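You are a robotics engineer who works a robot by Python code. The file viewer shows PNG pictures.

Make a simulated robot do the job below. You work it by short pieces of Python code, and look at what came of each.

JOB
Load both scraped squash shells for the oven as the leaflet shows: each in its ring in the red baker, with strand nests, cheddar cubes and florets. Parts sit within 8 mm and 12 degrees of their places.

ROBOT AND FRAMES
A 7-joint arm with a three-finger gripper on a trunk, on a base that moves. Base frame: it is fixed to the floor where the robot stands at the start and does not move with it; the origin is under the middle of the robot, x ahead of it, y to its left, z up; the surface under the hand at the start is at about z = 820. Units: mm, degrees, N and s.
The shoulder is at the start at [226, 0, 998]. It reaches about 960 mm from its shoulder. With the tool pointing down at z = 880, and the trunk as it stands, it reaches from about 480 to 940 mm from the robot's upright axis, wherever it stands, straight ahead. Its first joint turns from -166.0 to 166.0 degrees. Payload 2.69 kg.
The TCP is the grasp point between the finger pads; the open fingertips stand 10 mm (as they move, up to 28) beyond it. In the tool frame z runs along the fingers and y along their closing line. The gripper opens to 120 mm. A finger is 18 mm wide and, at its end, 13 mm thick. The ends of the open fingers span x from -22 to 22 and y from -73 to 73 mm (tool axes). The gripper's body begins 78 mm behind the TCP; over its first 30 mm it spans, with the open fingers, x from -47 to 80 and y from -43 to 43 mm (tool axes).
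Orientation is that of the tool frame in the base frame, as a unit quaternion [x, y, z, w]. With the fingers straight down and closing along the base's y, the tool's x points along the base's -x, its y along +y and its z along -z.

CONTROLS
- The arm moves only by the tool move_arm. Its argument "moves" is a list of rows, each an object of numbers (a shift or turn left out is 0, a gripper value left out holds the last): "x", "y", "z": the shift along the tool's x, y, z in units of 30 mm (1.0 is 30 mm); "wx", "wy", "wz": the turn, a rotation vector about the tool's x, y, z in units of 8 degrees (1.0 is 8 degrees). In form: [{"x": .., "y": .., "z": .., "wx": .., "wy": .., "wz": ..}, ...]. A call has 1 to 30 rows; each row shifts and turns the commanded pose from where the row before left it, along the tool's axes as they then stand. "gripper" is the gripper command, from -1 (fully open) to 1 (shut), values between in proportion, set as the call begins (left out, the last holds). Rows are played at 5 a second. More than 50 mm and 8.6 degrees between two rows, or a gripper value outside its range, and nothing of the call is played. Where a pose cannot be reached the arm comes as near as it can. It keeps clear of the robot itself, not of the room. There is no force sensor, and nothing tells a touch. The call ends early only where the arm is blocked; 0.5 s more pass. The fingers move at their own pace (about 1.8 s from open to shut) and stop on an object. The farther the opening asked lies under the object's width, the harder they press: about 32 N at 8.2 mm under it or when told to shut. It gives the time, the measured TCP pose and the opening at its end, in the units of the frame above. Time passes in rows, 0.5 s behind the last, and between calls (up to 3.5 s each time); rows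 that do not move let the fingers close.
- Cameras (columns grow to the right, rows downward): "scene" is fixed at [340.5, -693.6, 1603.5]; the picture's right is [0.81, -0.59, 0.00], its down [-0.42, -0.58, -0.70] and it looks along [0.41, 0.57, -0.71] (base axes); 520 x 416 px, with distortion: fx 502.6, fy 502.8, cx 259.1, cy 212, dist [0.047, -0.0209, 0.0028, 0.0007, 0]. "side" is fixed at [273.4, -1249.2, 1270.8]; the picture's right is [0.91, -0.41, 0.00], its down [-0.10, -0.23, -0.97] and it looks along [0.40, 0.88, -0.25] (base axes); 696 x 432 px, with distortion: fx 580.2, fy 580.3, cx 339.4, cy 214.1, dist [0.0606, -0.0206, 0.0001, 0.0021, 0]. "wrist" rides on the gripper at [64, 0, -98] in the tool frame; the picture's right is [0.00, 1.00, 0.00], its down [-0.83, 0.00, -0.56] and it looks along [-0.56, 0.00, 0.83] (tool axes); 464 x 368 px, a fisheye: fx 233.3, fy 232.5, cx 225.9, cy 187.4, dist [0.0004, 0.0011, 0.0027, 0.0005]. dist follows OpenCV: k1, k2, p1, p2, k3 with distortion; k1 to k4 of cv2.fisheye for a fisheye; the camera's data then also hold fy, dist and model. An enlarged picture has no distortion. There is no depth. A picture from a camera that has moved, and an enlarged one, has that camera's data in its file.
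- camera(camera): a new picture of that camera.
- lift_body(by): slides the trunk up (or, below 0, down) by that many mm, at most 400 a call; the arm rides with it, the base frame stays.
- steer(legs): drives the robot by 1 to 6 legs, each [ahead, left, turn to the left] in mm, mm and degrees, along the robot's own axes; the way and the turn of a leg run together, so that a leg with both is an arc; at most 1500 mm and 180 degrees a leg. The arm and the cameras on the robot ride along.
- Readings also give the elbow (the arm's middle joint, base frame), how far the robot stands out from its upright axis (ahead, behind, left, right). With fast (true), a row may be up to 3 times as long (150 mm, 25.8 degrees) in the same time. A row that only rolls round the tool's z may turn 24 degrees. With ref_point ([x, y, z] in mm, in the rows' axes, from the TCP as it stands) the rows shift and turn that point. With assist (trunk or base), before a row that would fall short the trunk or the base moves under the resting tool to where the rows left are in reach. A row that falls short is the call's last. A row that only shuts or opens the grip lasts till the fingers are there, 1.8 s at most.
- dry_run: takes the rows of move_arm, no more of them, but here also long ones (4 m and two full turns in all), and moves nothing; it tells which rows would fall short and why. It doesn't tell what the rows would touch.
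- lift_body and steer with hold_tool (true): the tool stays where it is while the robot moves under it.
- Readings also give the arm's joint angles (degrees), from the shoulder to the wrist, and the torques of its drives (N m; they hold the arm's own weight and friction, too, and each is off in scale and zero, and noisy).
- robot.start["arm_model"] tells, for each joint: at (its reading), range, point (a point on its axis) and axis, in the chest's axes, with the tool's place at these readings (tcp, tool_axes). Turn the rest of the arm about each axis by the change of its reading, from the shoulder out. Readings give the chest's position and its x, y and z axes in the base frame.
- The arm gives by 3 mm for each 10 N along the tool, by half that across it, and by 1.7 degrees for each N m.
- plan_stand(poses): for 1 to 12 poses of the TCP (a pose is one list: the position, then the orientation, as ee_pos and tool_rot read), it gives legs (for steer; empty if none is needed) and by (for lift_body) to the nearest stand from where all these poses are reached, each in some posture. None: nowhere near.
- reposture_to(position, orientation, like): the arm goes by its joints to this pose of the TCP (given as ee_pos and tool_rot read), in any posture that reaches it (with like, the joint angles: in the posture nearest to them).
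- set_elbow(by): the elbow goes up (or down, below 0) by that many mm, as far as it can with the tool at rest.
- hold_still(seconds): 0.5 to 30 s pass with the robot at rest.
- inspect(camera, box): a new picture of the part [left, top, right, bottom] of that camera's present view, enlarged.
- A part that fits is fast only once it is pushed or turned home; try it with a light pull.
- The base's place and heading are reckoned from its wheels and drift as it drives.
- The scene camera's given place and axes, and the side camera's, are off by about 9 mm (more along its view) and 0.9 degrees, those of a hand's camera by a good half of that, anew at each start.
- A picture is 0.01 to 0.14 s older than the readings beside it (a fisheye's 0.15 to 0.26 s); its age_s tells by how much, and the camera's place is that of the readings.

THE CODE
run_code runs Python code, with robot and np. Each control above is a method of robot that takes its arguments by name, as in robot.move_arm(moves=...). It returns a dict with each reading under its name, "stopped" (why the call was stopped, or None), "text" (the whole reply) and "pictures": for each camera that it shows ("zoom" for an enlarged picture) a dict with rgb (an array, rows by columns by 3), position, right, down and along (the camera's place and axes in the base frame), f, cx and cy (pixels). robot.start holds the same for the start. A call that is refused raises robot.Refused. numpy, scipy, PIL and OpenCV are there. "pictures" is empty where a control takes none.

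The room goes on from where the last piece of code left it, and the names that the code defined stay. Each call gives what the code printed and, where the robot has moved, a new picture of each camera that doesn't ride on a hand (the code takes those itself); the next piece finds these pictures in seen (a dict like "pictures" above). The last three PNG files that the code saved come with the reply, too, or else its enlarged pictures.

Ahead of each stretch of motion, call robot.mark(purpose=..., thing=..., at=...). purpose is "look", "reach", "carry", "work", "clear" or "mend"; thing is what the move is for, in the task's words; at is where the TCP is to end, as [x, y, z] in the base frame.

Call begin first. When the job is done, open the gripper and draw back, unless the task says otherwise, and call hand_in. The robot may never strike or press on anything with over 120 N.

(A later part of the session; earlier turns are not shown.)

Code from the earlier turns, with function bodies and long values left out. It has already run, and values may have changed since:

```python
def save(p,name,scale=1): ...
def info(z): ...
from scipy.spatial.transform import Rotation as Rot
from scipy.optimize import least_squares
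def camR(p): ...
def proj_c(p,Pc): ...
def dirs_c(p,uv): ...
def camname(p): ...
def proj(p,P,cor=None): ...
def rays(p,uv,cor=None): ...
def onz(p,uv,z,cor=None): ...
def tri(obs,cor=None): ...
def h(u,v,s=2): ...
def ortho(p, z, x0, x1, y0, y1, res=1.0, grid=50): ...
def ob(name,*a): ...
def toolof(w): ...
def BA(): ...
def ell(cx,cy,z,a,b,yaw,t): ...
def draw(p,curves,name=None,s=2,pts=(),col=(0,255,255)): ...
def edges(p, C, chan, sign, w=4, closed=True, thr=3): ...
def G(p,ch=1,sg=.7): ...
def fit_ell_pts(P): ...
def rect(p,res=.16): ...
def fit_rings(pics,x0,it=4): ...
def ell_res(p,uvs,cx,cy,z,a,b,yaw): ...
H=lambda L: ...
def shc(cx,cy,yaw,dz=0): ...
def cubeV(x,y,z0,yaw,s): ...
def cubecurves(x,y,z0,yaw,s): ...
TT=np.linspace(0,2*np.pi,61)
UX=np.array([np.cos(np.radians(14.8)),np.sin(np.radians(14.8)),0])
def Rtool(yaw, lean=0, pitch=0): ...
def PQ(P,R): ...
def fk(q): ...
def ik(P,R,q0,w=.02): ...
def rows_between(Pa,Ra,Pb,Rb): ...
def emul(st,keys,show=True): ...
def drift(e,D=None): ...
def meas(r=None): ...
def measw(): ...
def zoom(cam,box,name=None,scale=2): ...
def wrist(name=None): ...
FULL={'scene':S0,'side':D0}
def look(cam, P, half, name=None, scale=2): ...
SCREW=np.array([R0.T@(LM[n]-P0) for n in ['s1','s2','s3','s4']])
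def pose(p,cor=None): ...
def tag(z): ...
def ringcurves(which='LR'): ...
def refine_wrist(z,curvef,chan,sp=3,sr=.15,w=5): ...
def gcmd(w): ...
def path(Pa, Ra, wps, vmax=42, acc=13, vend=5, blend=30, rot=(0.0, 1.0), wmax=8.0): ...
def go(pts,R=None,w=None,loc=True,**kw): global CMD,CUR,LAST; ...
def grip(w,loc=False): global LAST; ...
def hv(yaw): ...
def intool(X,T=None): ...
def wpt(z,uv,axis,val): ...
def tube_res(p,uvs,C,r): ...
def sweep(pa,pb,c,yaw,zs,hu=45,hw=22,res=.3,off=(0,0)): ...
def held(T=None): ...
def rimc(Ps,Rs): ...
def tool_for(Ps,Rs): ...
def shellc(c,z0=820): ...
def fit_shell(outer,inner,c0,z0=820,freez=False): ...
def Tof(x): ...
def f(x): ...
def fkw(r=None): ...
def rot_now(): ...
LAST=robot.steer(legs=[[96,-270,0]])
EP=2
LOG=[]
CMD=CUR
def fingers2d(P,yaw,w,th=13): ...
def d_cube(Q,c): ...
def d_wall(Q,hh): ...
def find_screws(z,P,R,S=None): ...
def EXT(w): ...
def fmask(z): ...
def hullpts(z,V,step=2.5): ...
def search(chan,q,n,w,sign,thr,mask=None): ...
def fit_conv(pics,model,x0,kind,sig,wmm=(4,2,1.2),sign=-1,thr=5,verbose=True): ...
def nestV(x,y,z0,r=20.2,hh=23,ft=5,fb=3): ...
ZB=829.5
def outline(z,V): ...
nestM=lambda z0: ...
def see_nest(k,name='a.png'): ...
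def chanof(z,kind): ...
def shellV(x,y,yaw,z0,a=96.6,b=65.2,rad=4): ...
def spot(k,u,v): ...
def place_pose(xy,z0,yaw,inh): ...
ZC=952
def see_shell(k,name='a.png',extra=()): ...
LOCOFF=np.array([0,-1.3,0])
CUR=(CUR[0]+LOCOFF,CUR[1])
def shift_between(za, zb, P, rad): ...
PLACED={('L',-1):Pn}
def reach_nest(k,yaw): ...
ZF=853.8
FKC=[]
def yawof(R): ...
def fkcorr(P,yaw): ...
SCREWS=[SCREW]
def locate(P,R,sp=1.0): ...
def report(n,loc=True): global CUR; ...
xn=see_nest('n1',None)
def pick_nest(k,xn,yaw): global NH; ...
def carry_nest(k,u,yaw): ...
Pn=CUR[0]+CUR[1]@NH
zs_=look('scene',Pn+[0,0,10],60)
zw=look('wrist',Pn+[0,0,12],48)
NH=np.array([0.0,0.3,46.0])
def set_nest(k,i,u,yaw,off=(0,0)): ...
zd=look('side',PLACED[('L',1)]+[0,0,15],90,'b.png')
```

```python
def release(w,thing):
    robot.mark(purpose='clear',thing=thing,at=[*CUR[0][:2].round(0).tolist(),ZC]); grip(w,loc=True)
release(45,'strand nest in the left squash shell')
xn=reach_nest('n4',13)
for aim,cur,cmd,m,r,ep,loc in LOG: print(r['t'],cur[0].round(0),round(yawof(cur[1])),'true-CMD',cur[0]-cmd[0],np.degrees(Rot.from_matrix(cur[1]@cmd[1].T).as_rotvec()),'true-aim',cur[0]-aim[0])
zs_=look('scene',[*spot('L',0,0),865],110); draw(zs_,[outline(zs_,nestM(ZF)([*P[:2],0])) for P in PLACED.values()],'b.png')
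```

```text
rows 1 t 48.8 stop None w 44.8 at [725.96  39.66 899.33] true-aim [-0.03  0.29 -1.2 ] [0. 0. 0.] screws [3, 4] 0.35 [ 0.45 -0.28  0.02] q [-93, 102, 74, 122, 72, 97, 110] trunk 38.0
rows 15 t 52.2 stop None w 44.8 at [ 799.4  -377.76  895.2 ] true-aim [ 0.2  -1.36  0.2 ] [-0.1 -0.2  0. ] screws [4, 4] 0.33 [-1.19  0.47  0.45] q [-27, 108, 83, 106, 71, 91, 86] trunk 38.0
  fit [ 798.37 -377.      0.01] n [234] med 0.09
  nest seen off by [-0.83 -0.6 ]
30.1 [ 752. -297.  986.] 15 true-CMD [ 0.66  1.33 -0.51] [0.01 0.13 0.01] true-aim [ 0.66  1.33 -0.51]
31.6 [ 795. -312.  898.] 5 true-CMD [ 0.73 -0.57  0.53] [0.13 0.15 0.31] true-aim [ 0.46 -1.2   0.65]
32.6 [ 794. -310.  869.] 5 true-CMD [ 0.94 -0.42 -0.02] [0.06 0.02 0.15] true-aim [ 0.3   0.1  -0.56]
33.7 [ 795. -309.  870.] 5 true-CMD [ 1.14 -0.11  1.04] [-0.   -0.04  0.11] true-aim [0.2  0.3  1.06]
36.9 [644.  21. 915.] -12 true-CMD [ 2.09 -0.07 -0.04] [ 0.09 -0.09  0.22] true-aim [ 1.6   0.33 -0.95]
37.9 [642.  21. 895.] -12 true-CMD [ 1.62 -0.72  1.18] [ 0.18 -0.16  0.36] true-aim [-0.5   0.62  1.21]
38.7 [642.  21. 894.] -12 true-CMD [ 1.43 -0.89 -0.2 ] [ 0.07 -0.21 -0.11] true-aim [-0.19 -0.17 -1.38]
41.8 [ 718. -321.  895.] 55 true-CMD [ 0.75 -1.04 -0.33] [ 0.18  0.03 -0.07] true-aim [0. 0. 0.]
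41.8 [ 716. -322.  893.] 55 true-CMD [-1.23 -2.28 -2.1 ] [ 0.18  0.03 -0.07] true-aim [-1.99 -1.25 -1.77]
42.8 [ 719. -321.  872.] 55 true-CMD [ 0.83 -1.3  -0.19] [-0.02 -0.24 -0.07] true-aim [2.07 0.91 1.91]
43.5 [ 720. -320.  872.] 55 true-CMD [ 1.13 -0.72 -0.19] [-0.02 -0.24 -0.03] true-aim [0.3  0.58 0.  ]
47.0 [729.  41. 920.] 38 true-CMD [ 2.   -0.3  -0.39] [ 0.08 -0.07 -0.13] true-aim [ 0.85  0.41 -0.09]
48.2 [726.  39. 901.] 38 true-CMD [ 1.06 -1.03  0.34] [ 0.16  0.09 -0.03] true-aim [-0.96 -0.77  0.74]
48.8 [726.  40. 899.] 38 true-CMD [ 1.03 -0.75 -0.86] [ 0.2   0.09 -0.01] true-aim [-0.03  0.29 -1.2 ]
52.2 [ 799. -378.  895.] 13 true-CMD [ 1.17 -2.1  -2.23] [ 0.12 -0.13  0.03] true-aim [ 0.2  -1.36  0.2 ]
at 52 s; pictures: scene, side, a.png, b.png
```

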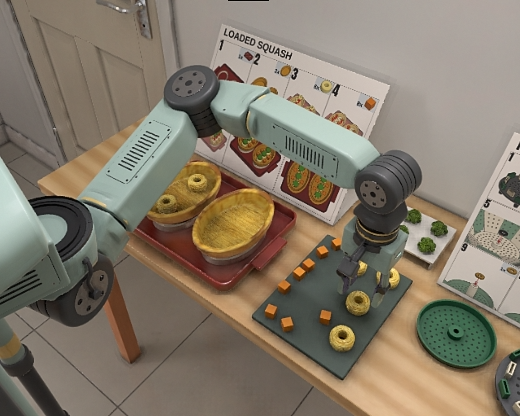

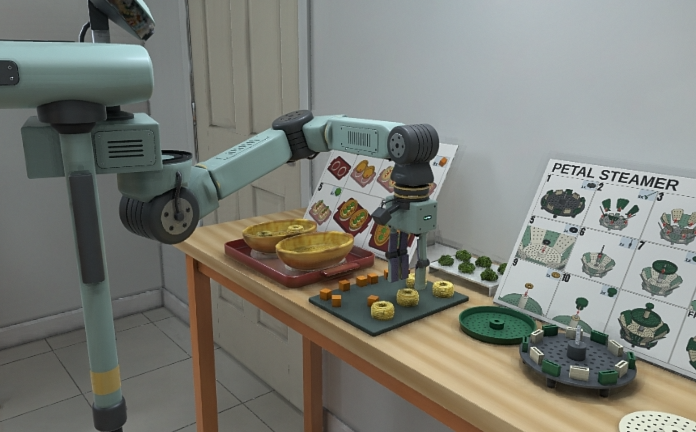

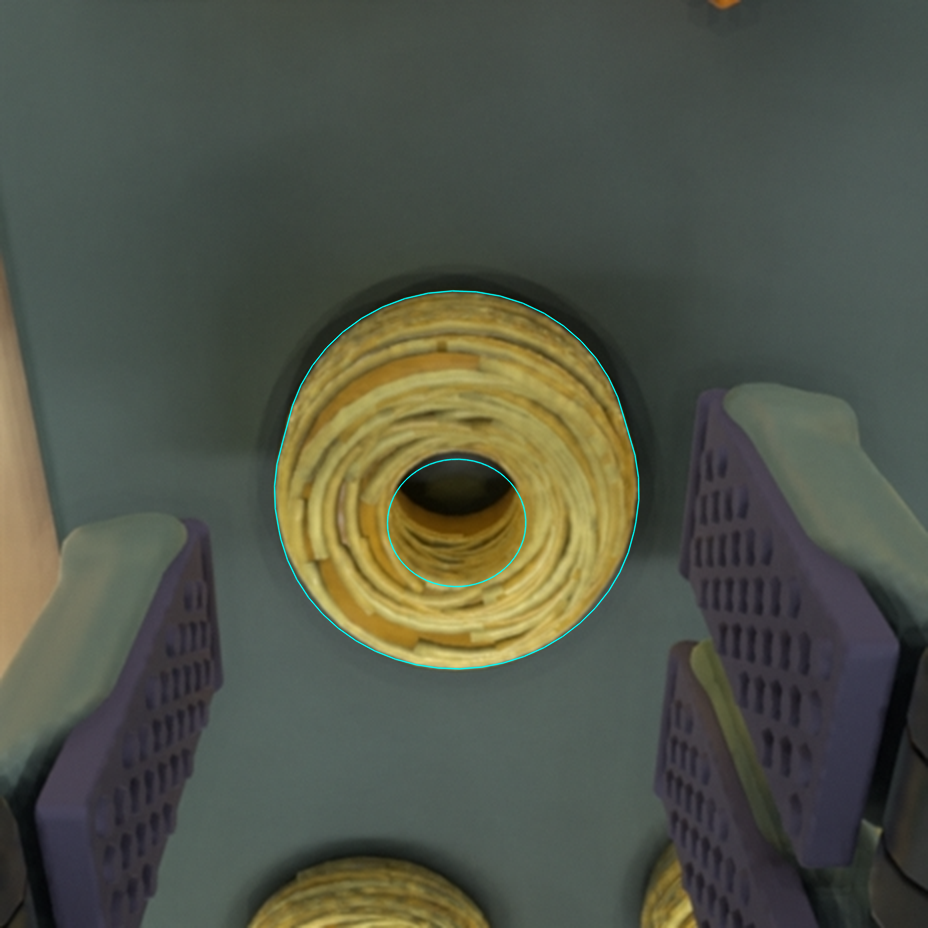

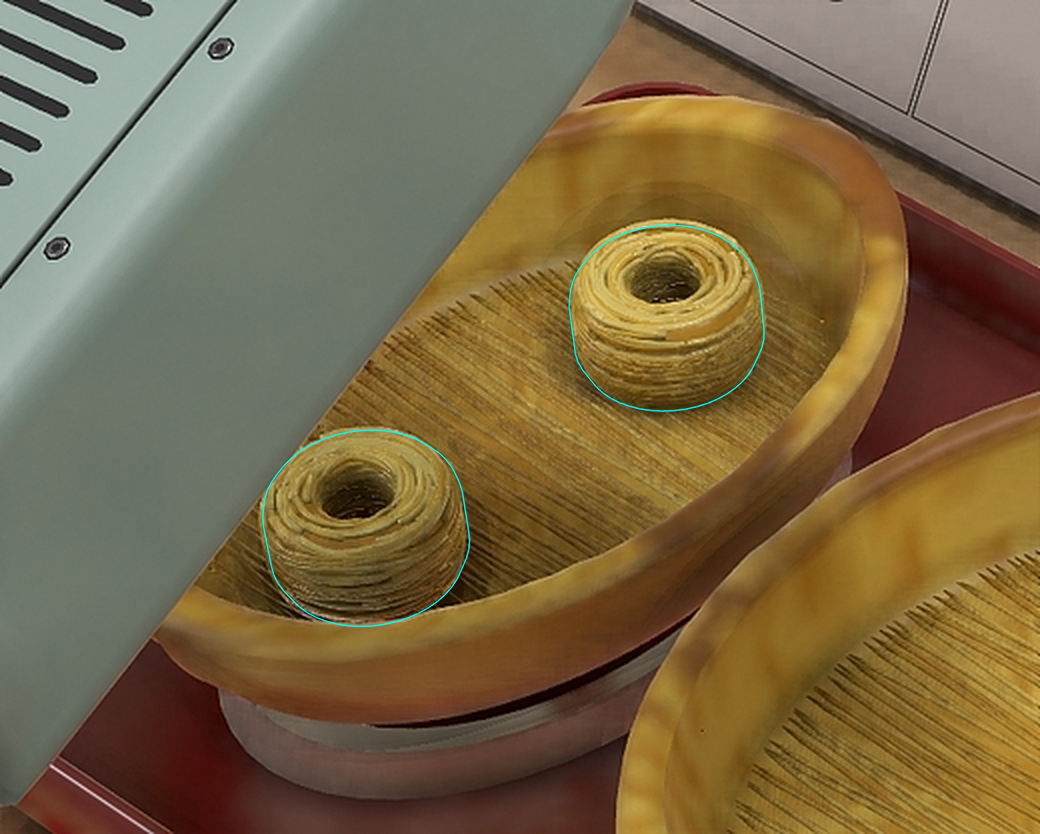

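```python
OFFS=[(LOG[i][1][0],LOG[i][1][0]-LOG[i][2][0]+(LOCOFF if i<5 else 0)) for i in (2,3,6,9,10,12,13)]
def offs(P):
    w=np.array([1/(80**2+np.sum((P-p)**2)) for p,_ in OFFS]); return (w[:,None]*np.array([c for _,c in OFFS])).sum(0)/w.sum()
ROF=Rot.from_rotvec(np.radians([.08,-.08,0])).as_matrix()
def go(pts,R=None,w=None,loc=True,learn=False,**kw):
    global LAST,CUR,CMD
    Pa,Ra=CMD; Rt=CUR[1] if R is None else R; pts=[np.array(p,float) for p in pts]
    ps=path(Pa,Ra,([p-offs(p) for p in pts],ROF.T@Rt),**kw); rows=[]
    for P,Rr in ps: rows.append(rows_between(Pa,Ra,P,Rr)); Pa,Ra=P,Rr
    a={'moves':rows}
    if w is not None: a['gripper']=gcmd(w)
    LAST=robot.move_arm(**a); CMD=(Pa,Ra); CUR=(pts[-1],Rt); report(len(rows),loc)
    if LAST['stopped']: raise RuntimeError('stopped')
    if learn: OFFS.append((CUR[0],CUR[0]-CMD[0]))
def pick_nest(k,xn,yaw,z):
    global NH
    go([[*xn,z]],Rtool(yaw),w=49,learn=True,acc=9,vend=3)
    grip(35,loc=True); xn=see_nest(k,'b.png'); NH=intool([*xn,ZB]); print('in tool',NH)
    assert 37.5<LAST['grip_width']<41.5
PLACED[('L',1)][:2]+=[.4,.6]
pick_nest('n4',xn,13,866.5)
mid=(PLACED[('L',1)][:2]+PLACED[('L',-1)][:2])/2; print(mid,spot('L',0,0))
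Pp,Rp=place_pose(mid,ZF,13,NH)
robot.mark(purpose='carry',thing='strand nest into the left squash shell',at=Pp.round(0).tolist())
go([[*CUR[0][:2],ZC],[*Pp[:2],ZC],Pp+[0,0,28]],Rp,blend=[45,28],rot=(.15,.85))
z=look('wrist',[*mid,875],75); draw(z,[ell(*P[:2],ZF+21,7.5,7.5,0,TT) for P in PLACED.values()]+[outline(z,nestM(ZF)([*P[:2],0])) for P in PLACED.values()],'a.png')
```

```text
rows 4 t 53.3 stop None w 48.6 at [ 798.51 -376.26  865.22] true-aim [ 0.15  0.73 -1.28] [-0.  -0.2 -0. ] screws [4, 4] 0.64 [0.11 0.1  0.34] q [-27, 106, 86, 108, 74, 89, 85] trunk 38.0
rows 1 t 54.1 stop None w 39.5 at [ 798.45 -376.26  865.24] true-aim [-0.06  0.    0.02] [-0. -0. -0.] screws [4, 4] 0.66 [-0.04 -0.06  0.08] q [-27, 106, 86, 108, 74, 89, 85] trunk 38.0
  fit [ 798.58 -375.87    0.26] n [139] med 0.1
  nest seen off by [-0.62  0.53]
in tool [-0.08  0.43 35.74]
[684.2   31.05] [684.67  30.66]
rows 16 t 57.6 stop None w 39.5 at [685.21  31.05 917.28] true-aim [ 0.99  0.43 -0.25] [ 0.2  0.  -0.1] screws [4, 4] 0.22 [-0.33 -0.2   1.07] q [-98, 103, 69, 128, 67, 98, 134] trunk 38.0
at 58 s; pictures: scene, side, b.png, a.png
```

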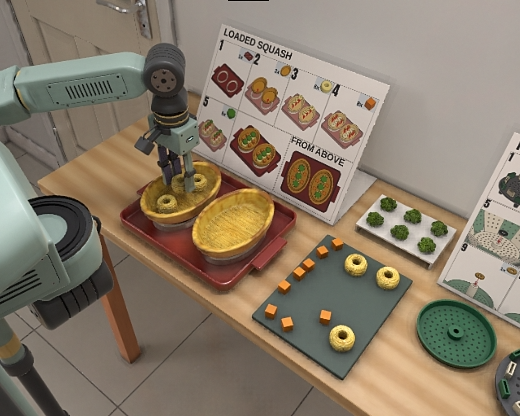

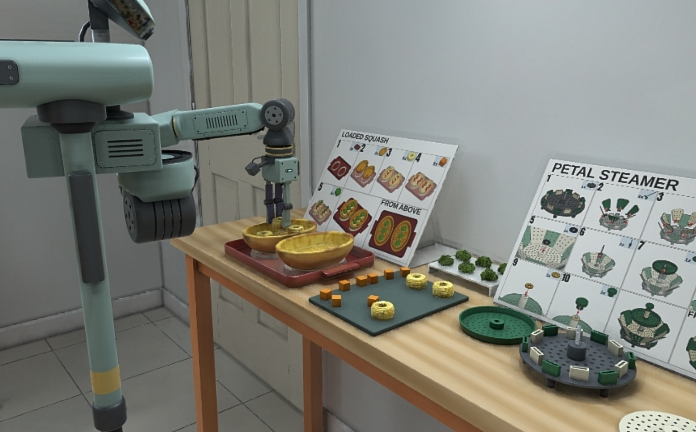

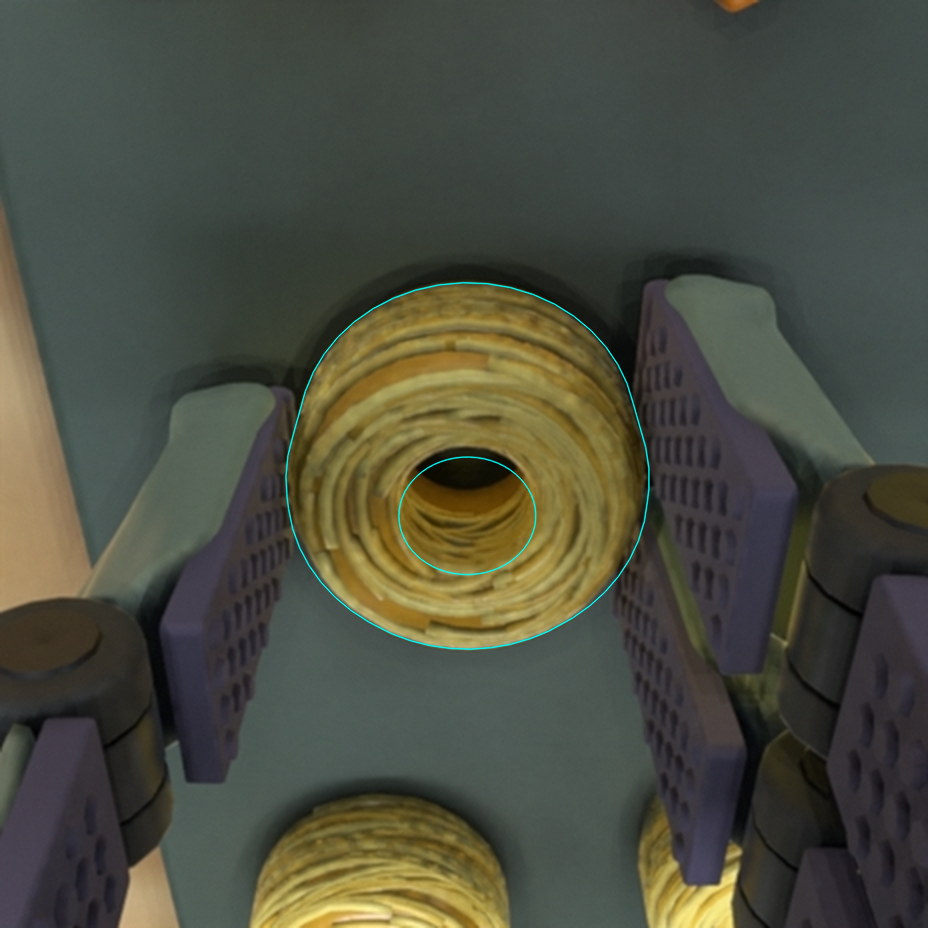

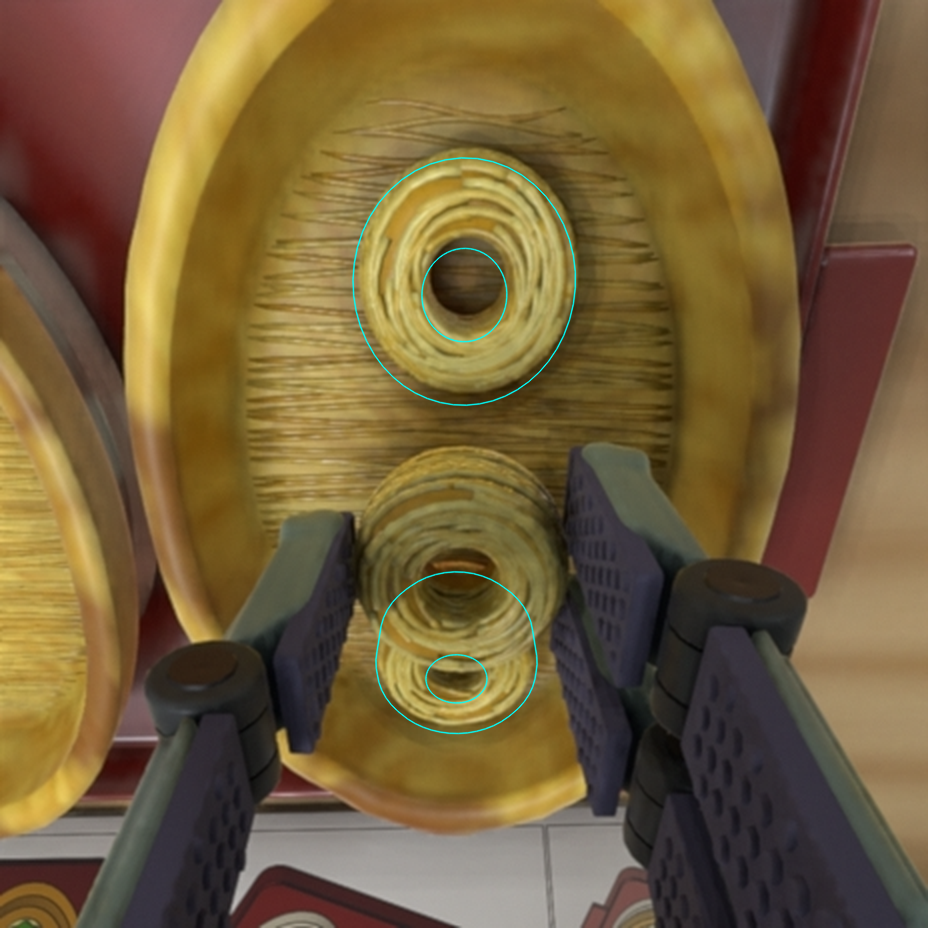

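```python
Pp,Rp=place_pose(mid-UX[:2]*1.1,ZF,13,NH)
go([Pp],Rp,acc=7,vend=3); Pn=CUR[0]+CUR[1]@NH; PLACED[('L',0)]=Pn; print(Pn)
z=look('wrist',[*mid,875],75,'b.png')
release(46,'strand nest in the left squash shell')
xn=reach_nest('n5',0)
zs_=look('scene',[*spot('L',0,0),865],110); draw(zs_,[outline(zs_,nestM(ZF)([*P[:2],0])) for P in PLACED.values()],'c.png')
```

```text
rows 4 t 58.8 stop None w 39.5 at [684.5   29.58 889.94] true-aim [ 1.34 -0.76  0.4 ] [ 0.1 -0.  -0.1] screws [4, 4] 0.24 [-2.68 -0.62 -0.39] q [-99, 102, 73, 130, 70, 95, 133] trunk 38.0
[684.5   30.07 854.2 ]
rows 1 t 59.4 stop None w 46.0 at [684.64  29.76 888.73] true-aim [ 0.14  0.18 -1.21] [-0.1 -0.1  0. ] screws [4, 4] 0.25 [-0.93 -0.65 -0.41] q [-99, 102, 73, 130, 70, 95, 133] trunk 38.0
rows 14 t 62.7 stop None w 46.0 at [ 859.84 -312.23  894.51] true-aim [ 2.54  0.17 -0.49] [-0.1  0.3  0.1] screws [4, 4] 0.26 [-0.   -0.06  0.57] q [-33, 107, 85, 100, 72, 92, 112] trunk 38.0
  fit [ 857.21 -312.58    0.07] n [232] med 0.13
  nest seen off by [-0.09 -0.18]
at 63 s; pictures: scene, side, b.png, a.png, c.png
```

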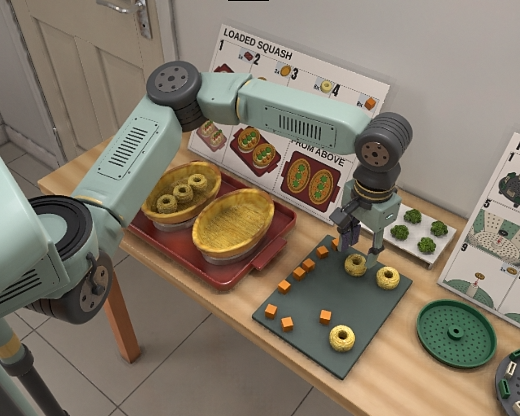

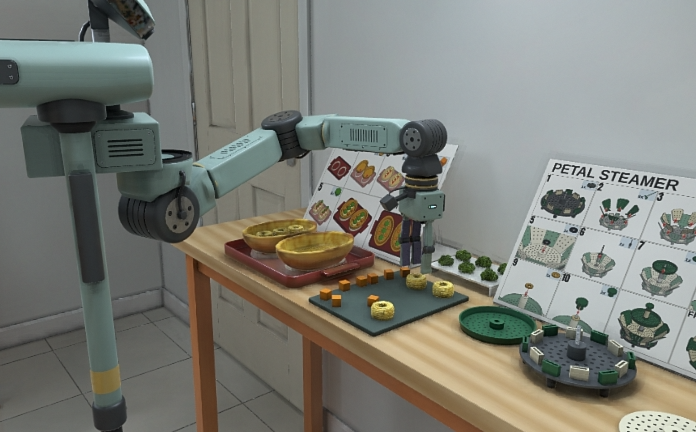

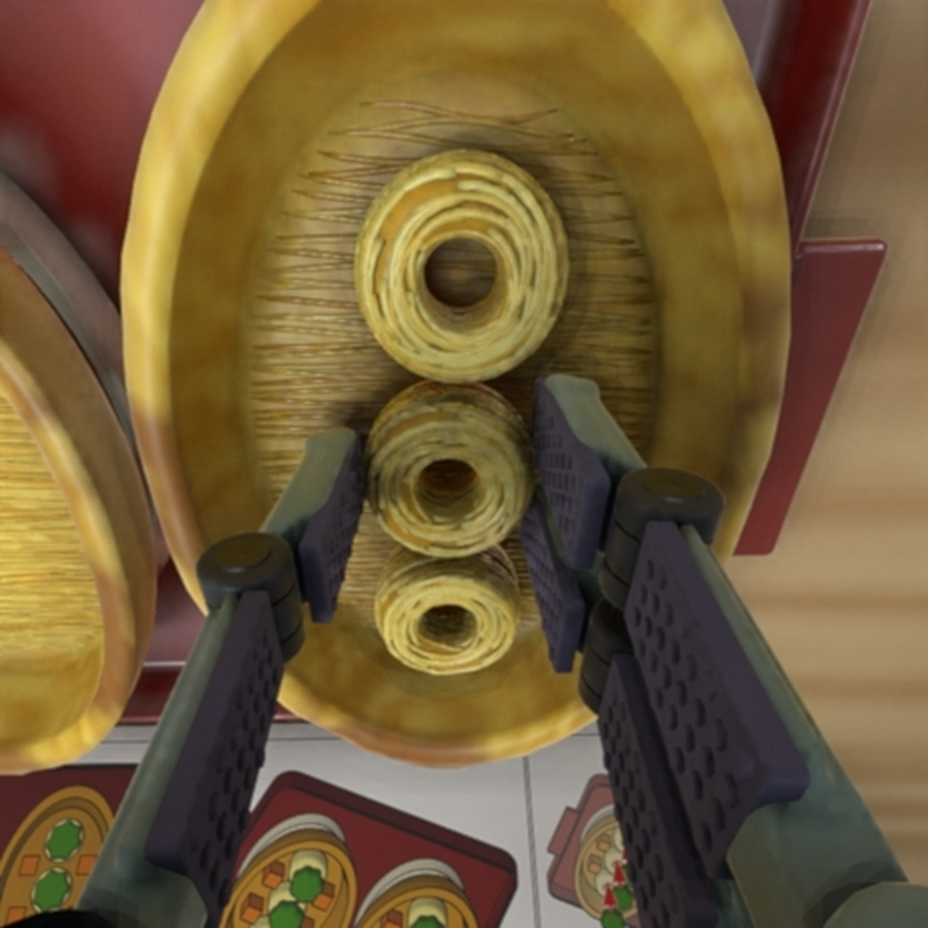

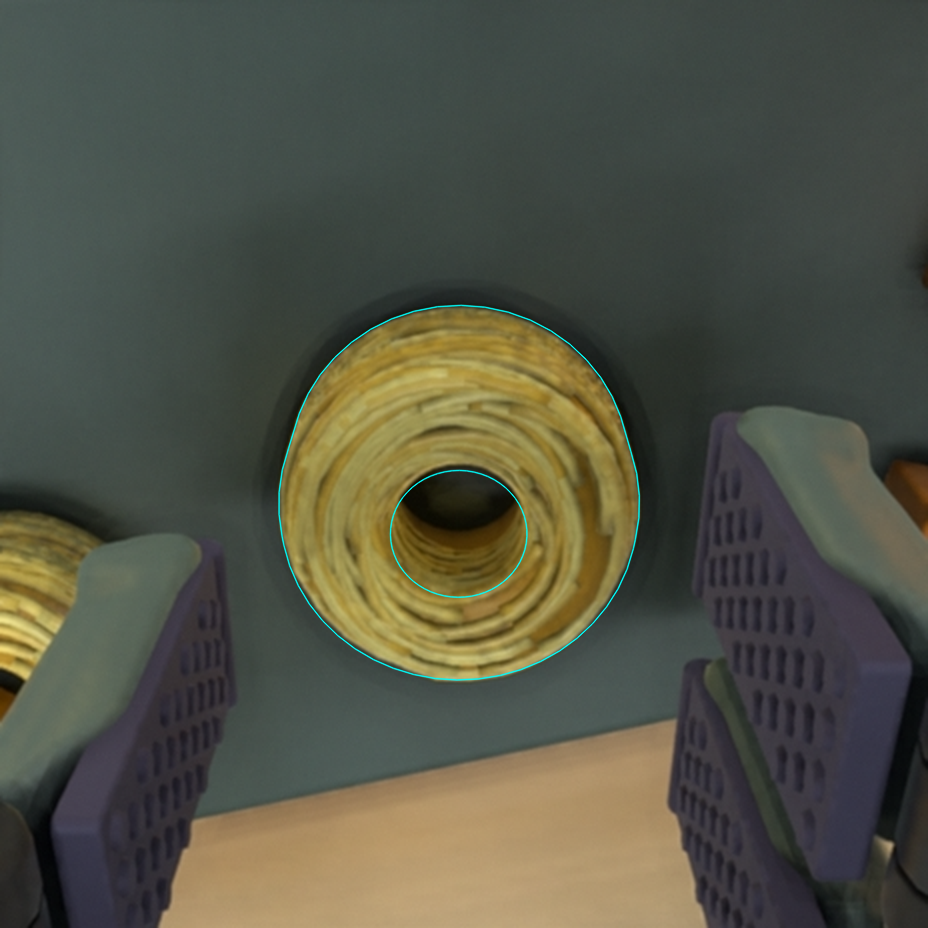

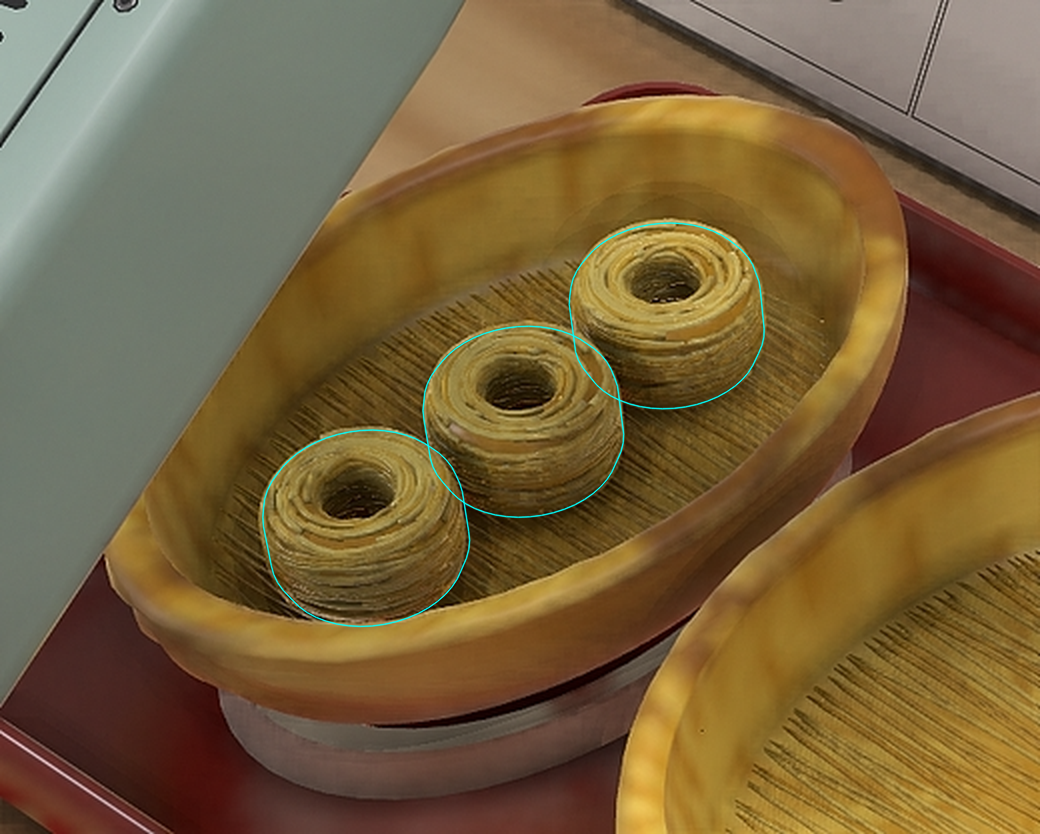

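```python
pick_nest('n5',xn,0,869.5)
off=carry_nest('R',-43.5,14.2-25)
```

```text
rows 4 t 63.7 stop None w 48.8 at [ 858.73 -312.5   868.86] true-aim [ 1.52  0.08 -0.64] [-0.2  0.3  0.1] screws [4, 4] 0.24 [-0.19 -0.34  0.64] q [-34, 105, 87, 102, 74, 90, 111] trunk 38.0
rows 1 t 64.5 stop None w 40.2 at [ 858.87 -312.43  868.81] true-aim [ 0.14  0.07 -0.05] [-0. -0.  0.] screws [4, 4] 0.26 [ 0.08 -0.04  0.15] q [-34, 105, 87, 102, 74, 90, 111] trunk 38.0
  fit [ 856.8  -312.65    0.  ] n [150] med 0.09
  nest seen off by [-0.5  -0.25]
in tool [ 1.85 -0.08 39.32]
rows 12 t 67.2 stop None w 40.2 at [ 682.06 -117.27  916.48] true-aim [ 1.41  0.68 -0.64] [-0.1  0.1  0.2] screws [4, 4] 0.27 [ 0.39 -0.71  0.11] q [-78, 102, 65, 136, 63, 98, 128] trunk 38.0
  fit [ 722.01 -107.04] n [140] med 0.49
  shell seen off by [ 1.02 -0.03]
at 67 s; pictures: scene, side, b.png, a.png
```

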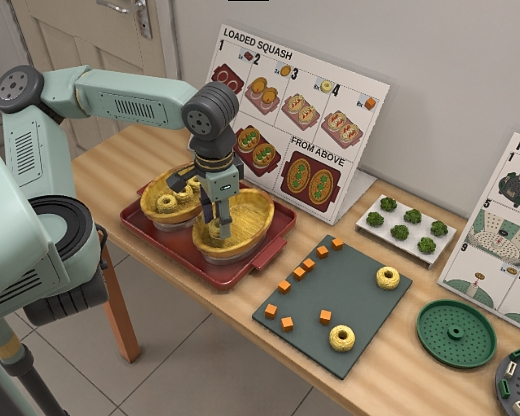

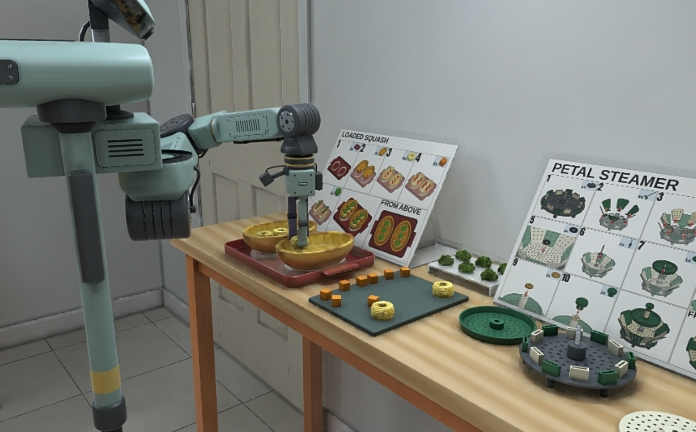

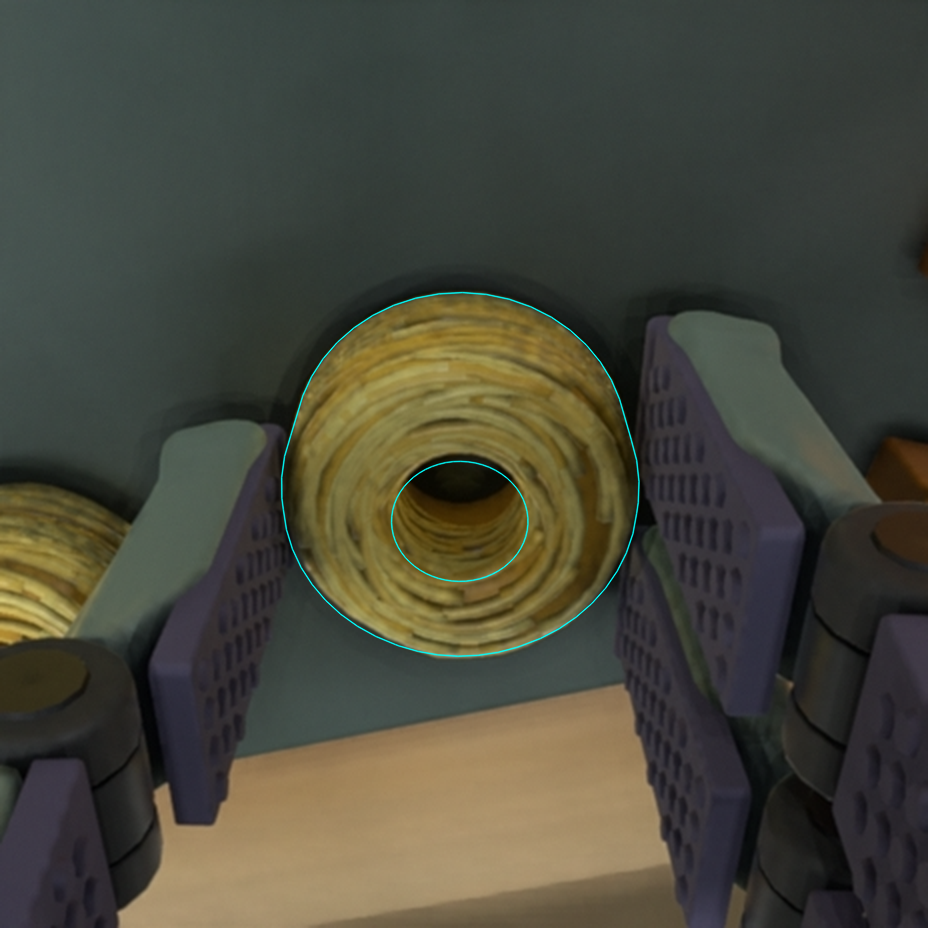

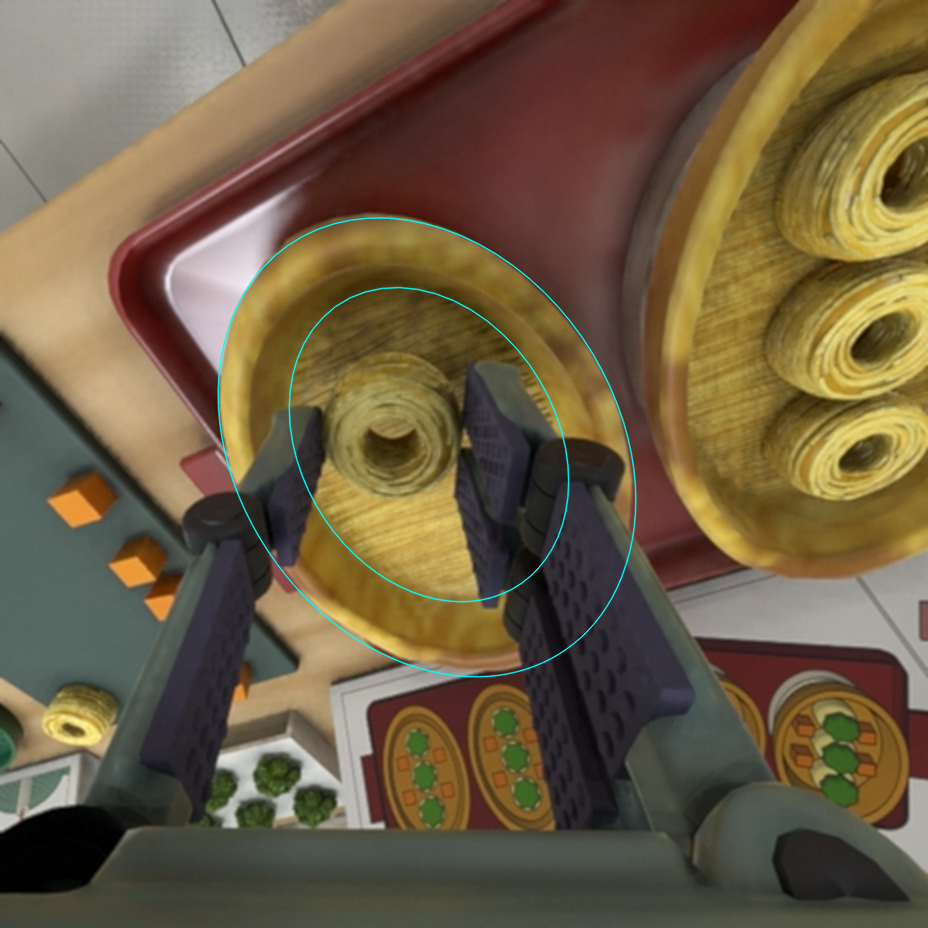

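```python
def offs(P):
    n=len(OFFS); w=np.array([0.75**(n-i)/(150**2+np.sum((P-p)**2)) for i,(p,_) in enumerate(OFFS)]); return (w[:,None]*np.array([c for _,c in OFFS])).sum(0)/w.sum()
for aim,cur,cmd,m,r,ep,loc in LOG[-9:]: print(r['t'],cur[0].round(0),round(yawof(cur[1])),'true-CMD',cur[0]-cmd[0],r['robot x, y, heading'],r['chest position'])
OFFS.append((CUR[0],CUR[0]-CMD[0])); print(offs(CUR[0]))
set_nest('R',-1,-43.5,14.2-25)
z=look('wrist',PLACED[('R',-1)]+[0,0,12],55,'b.png')
release(45,'strand nest in the right squash shell'); OFFS.append((CUR[0],CUR[0]-CMD[0]))
xn=reach_nest('n2',50)
zs_=look('scene',[*spot('R',0,0),865],110); draw(zs_,[outline(zs_,nestM(ZF)([*P[:2],0])) for P in PLACED.values()],'c.png')
```

```text
53.3 [ 799. -376.  865.] 13 true-CMD [ 1.17 -0.59 -1.09] [157.9, -153.5, 0.2] [285.9, -152.7, 997.5]
54.1 [ 798. -376.  865.] 13 true-CMD [ 1.11 -0.58 -1.06] [157.9, -153.5, 0.2] [285.9, -152.6, 997.5]
57.6 [685.  31. 917.] 13 true-CMD [ 2.14 -0.49 -0.47] [157.9, -153.5, 0.2] [285.6, -152.0, 996.7]
58.8 [685.  30. 890.] 13 true-CMD [ 2.5  -1.67  0.18] [157.9, -153.5, 0.2] [287.7, -151.4, 997.2]
59.4 [685.  30. 889.] 13 true-CMD [ 2.64 -1.5  -1.03] [157.9, -153.5, 0.2] [287.8, -151.3, 997.1]
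62.7 [ 860. -312.  895.] 0 true-CMD [ 3.6  -1.04 -0.49] [157.9, -153.5, 0.2] [285.9, -151.8, 998.4]
63.7 [ 859. -312.  869.] 0 true-CMD [ 2.58 -1.13 -0.64] [157.9, -153.5, 0.2] [285.9, -151.8, 998.4]
64.5 [ 859. -312.  869.] 0 true-CMD [ 2.72 -1.06 -0.69] [157.9, -153.5, 0.2] [285.9, -151.8, 998.4]
67.2 [ 682. -117.  916.] -11 true-CMD [ 2.62 -0.35 -0.81] [157.9, -153.5, 0.2] [285.9, -151.8, 998.3]
[ 2.04 -0.63 -0.62]
rows 4 t 68.3 stop None w 40.2 at [ 681.92 -118.71  894.  ] true-aim [ 1.27 -0.75  0.88] [-0.1  0.1  0.3] screws [4, 4] 0.26 [-0.28  0.18  0.36] q [-78, 100, 68, 138, 66, 96, 127] trunk 38.0
nest [ 680.03 -118.54  854.69] aim [ 678.82 -117.69]
rows 1 t 69.1 stop None w 44.6 at [ 682.1  -118.63  893.91] true-aim [ 0.18  0.07 -0.1 ] [ 0.  -0.  -0.3] screws [4, 4] 0.2 [ 0.13  0.07 -0.3 ] q [-78, 100, 68, 138, 66, 96, 127] trunk 38.0
rows 13 t 72.1 stop None w 44.6 at [ 726.29 -409.46  895.58] true-aim [-1.51  0.94  0.58] [ 0.  -0.1 -0.1] screws [0, 0] None [0. 0. 0.] q [-23, 109, 81, 115, 69, 90, 37] trunk 38.0
  fit [ 726.72 -411.44    0.01] n [234] med 0.11
  nest seen off by [-1.08 -1.04]
at 72 s; pictures: scene, side, b.png, a.png, c.png
```

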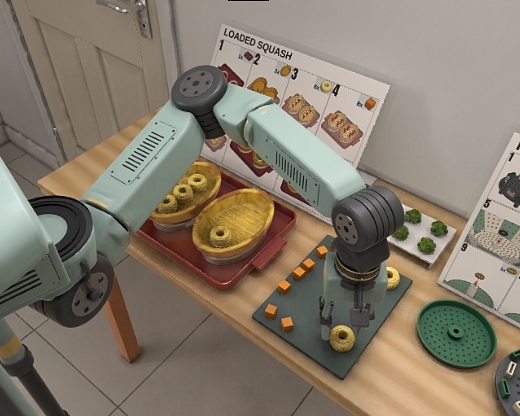

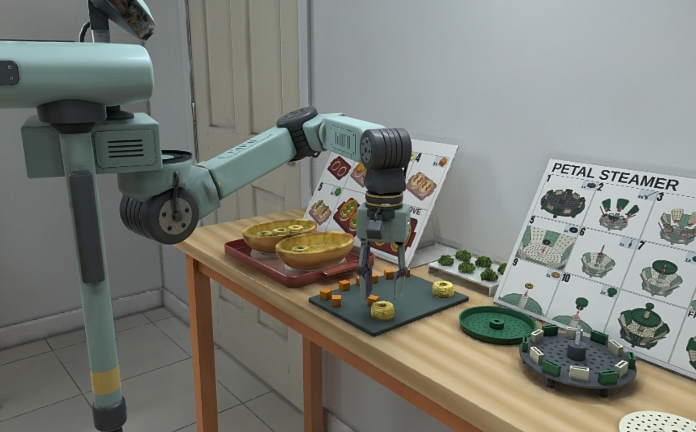

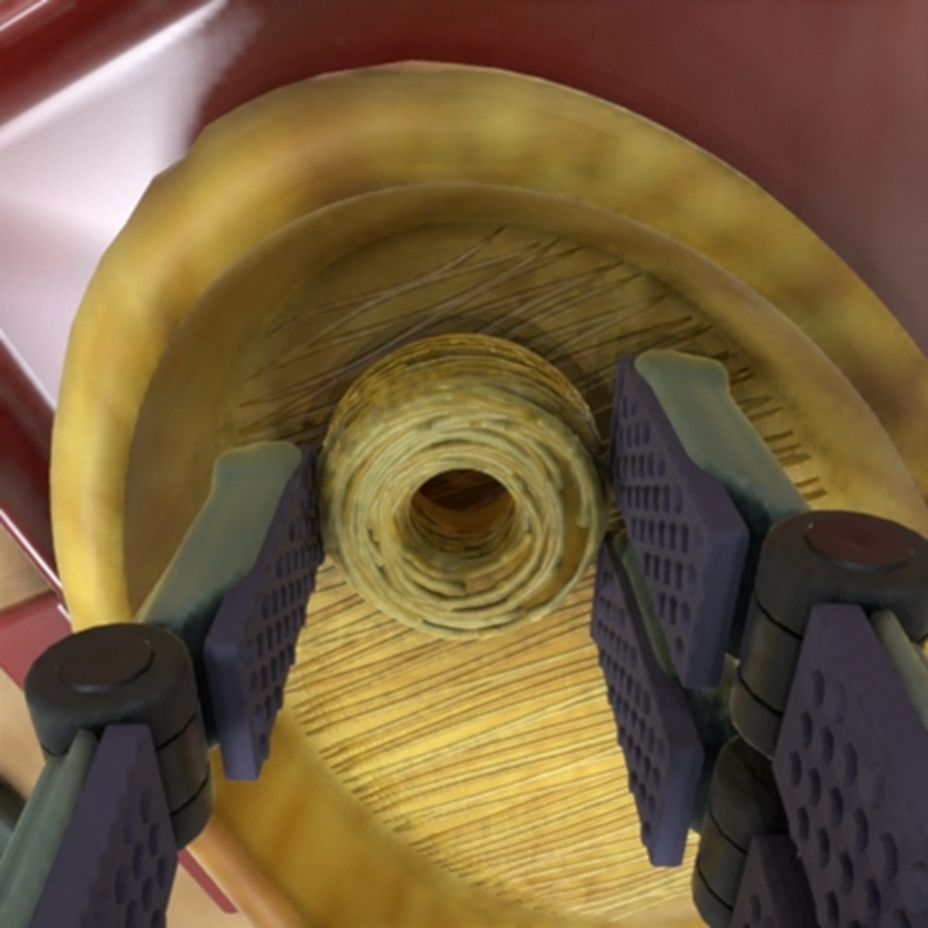

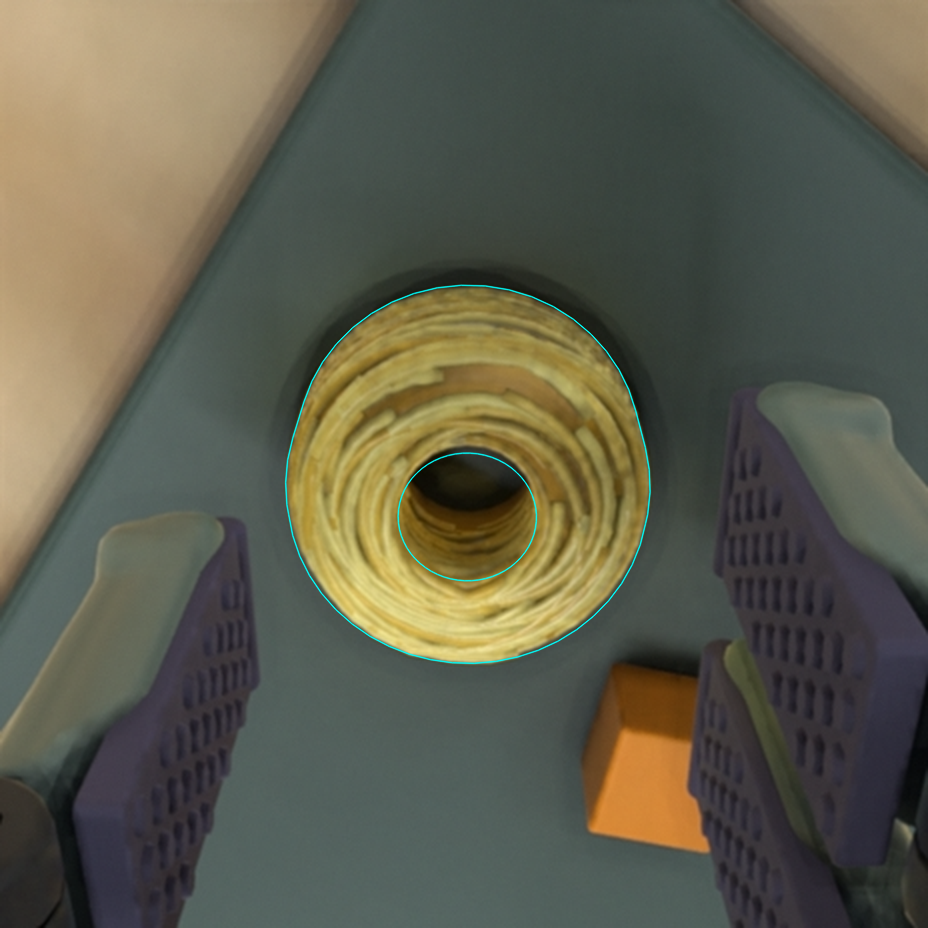

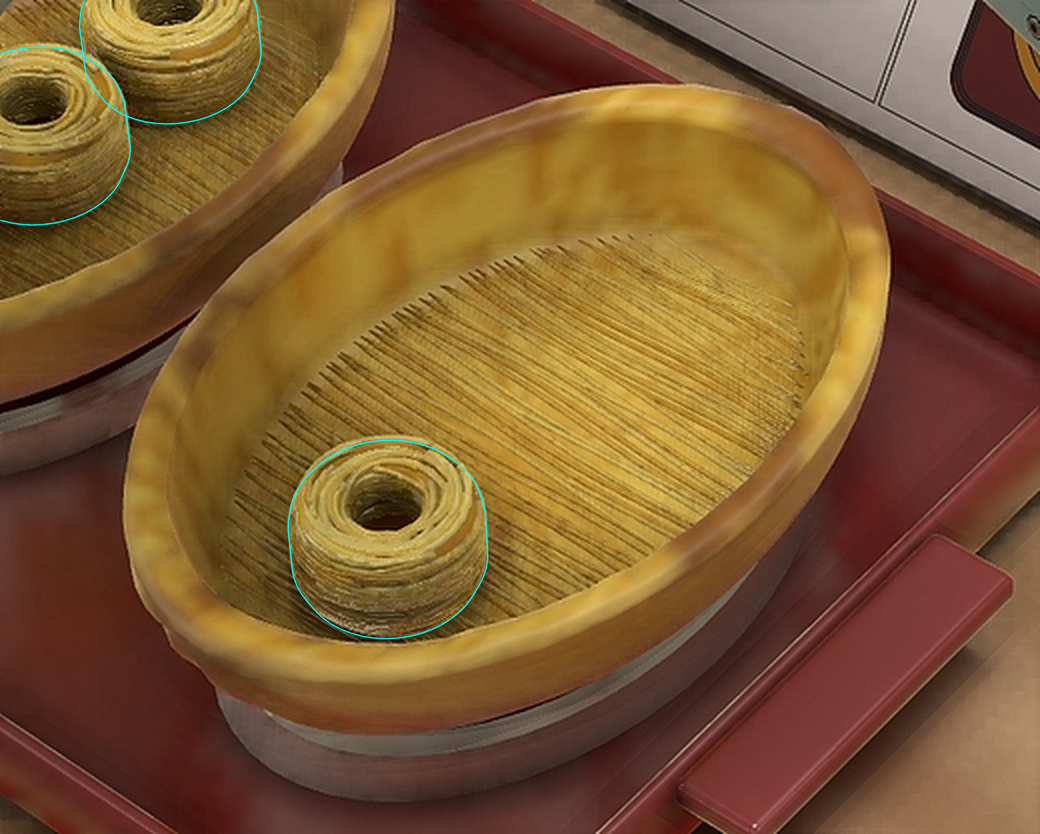

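```python
def go(pts,R=None,w=None,loc=True,learn=False,mix=None,**kw):
    global LAST,CUR,CMD
    Pa,Ra=CMD; Rt=CUR[1] if R is None else R; pts=[np.array(p,float) for p in pts]
    if mix is None: mix=.55 if np.linalg.norm(pts[-1]-CUR[0])<60 else 0
    e=CUR[0]-CMD[0]
    ps=path(Pa,Ra,([p-(e if (i==0 and len(pts)>1) else (1-mix)*offs(p)+mix*e) for i,p in enumerate(pts)],ROF.T@Rt),**kw); rows=[]
    for P,Rr in ps: rows.append(rows_between(Pa,Ra,P,Rr)); Pa,Ra=P,Rr
    a={'moves':rows}
    if w is not None: a['gripper']=gcmd(w)
    LAST=robot.move_arm(**a); CMD=(Pa,Ra); CUR=(pts[-1],Rt); report(len(rows),loc)
    if LAST['stopped']: raise RuntimeError('stopped')
    if learn: OFFS.append((CUR[0],CUR[0]-CMD[0]))
pick_nest('n2',xn,50,868.8)
off=carry_nest('R',43.8,14.2+25)
```

```text
rows 4 t 73.2 stop None w 48.7 at [ 725.71 -410.84  869.78] true-aim [-1.01  0.6   0.98] [-0.  -0.  -0.1] screws [0, 0] None [0. 0. 0.] q [-23, 107, 84, 116, 72, 88, 36] trunk 38.0
rows 1 t 74.0 stop None w 40.1 at [ 725.71 -410.84  869.88] true-aim [-0.  -0.   0.1] [-0.  0.  0.] screws [0, 0] None [0. 0. 0.] q [-23, 107, 84, 116, 72, 88, 36] trunk 38.0
  fit [ 726.4  -409.79    0.29] n [151] med 0.12
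  nest seen off by [-1.4   0.61]
in tool [-1.24  0.19 40.38]
rows 13 t 77.0 stop None w 40.1 at [761.42 -95.52 916.74] true-aim [-1.19  1.69 -1.44] [ 0.  -0.   0.1] screws [0, 4] 0.33 [-0.55  0.06 -0.82] q [-73, 104, 72, 123, 69, 97, 87] trunk 38.0
  fit [ 721.9  -107.55] n [222] med 0.76
  shell seen off by [ 0.91 -0.53]
at 77 s; pictures: scene, side, b.png, a.png
```

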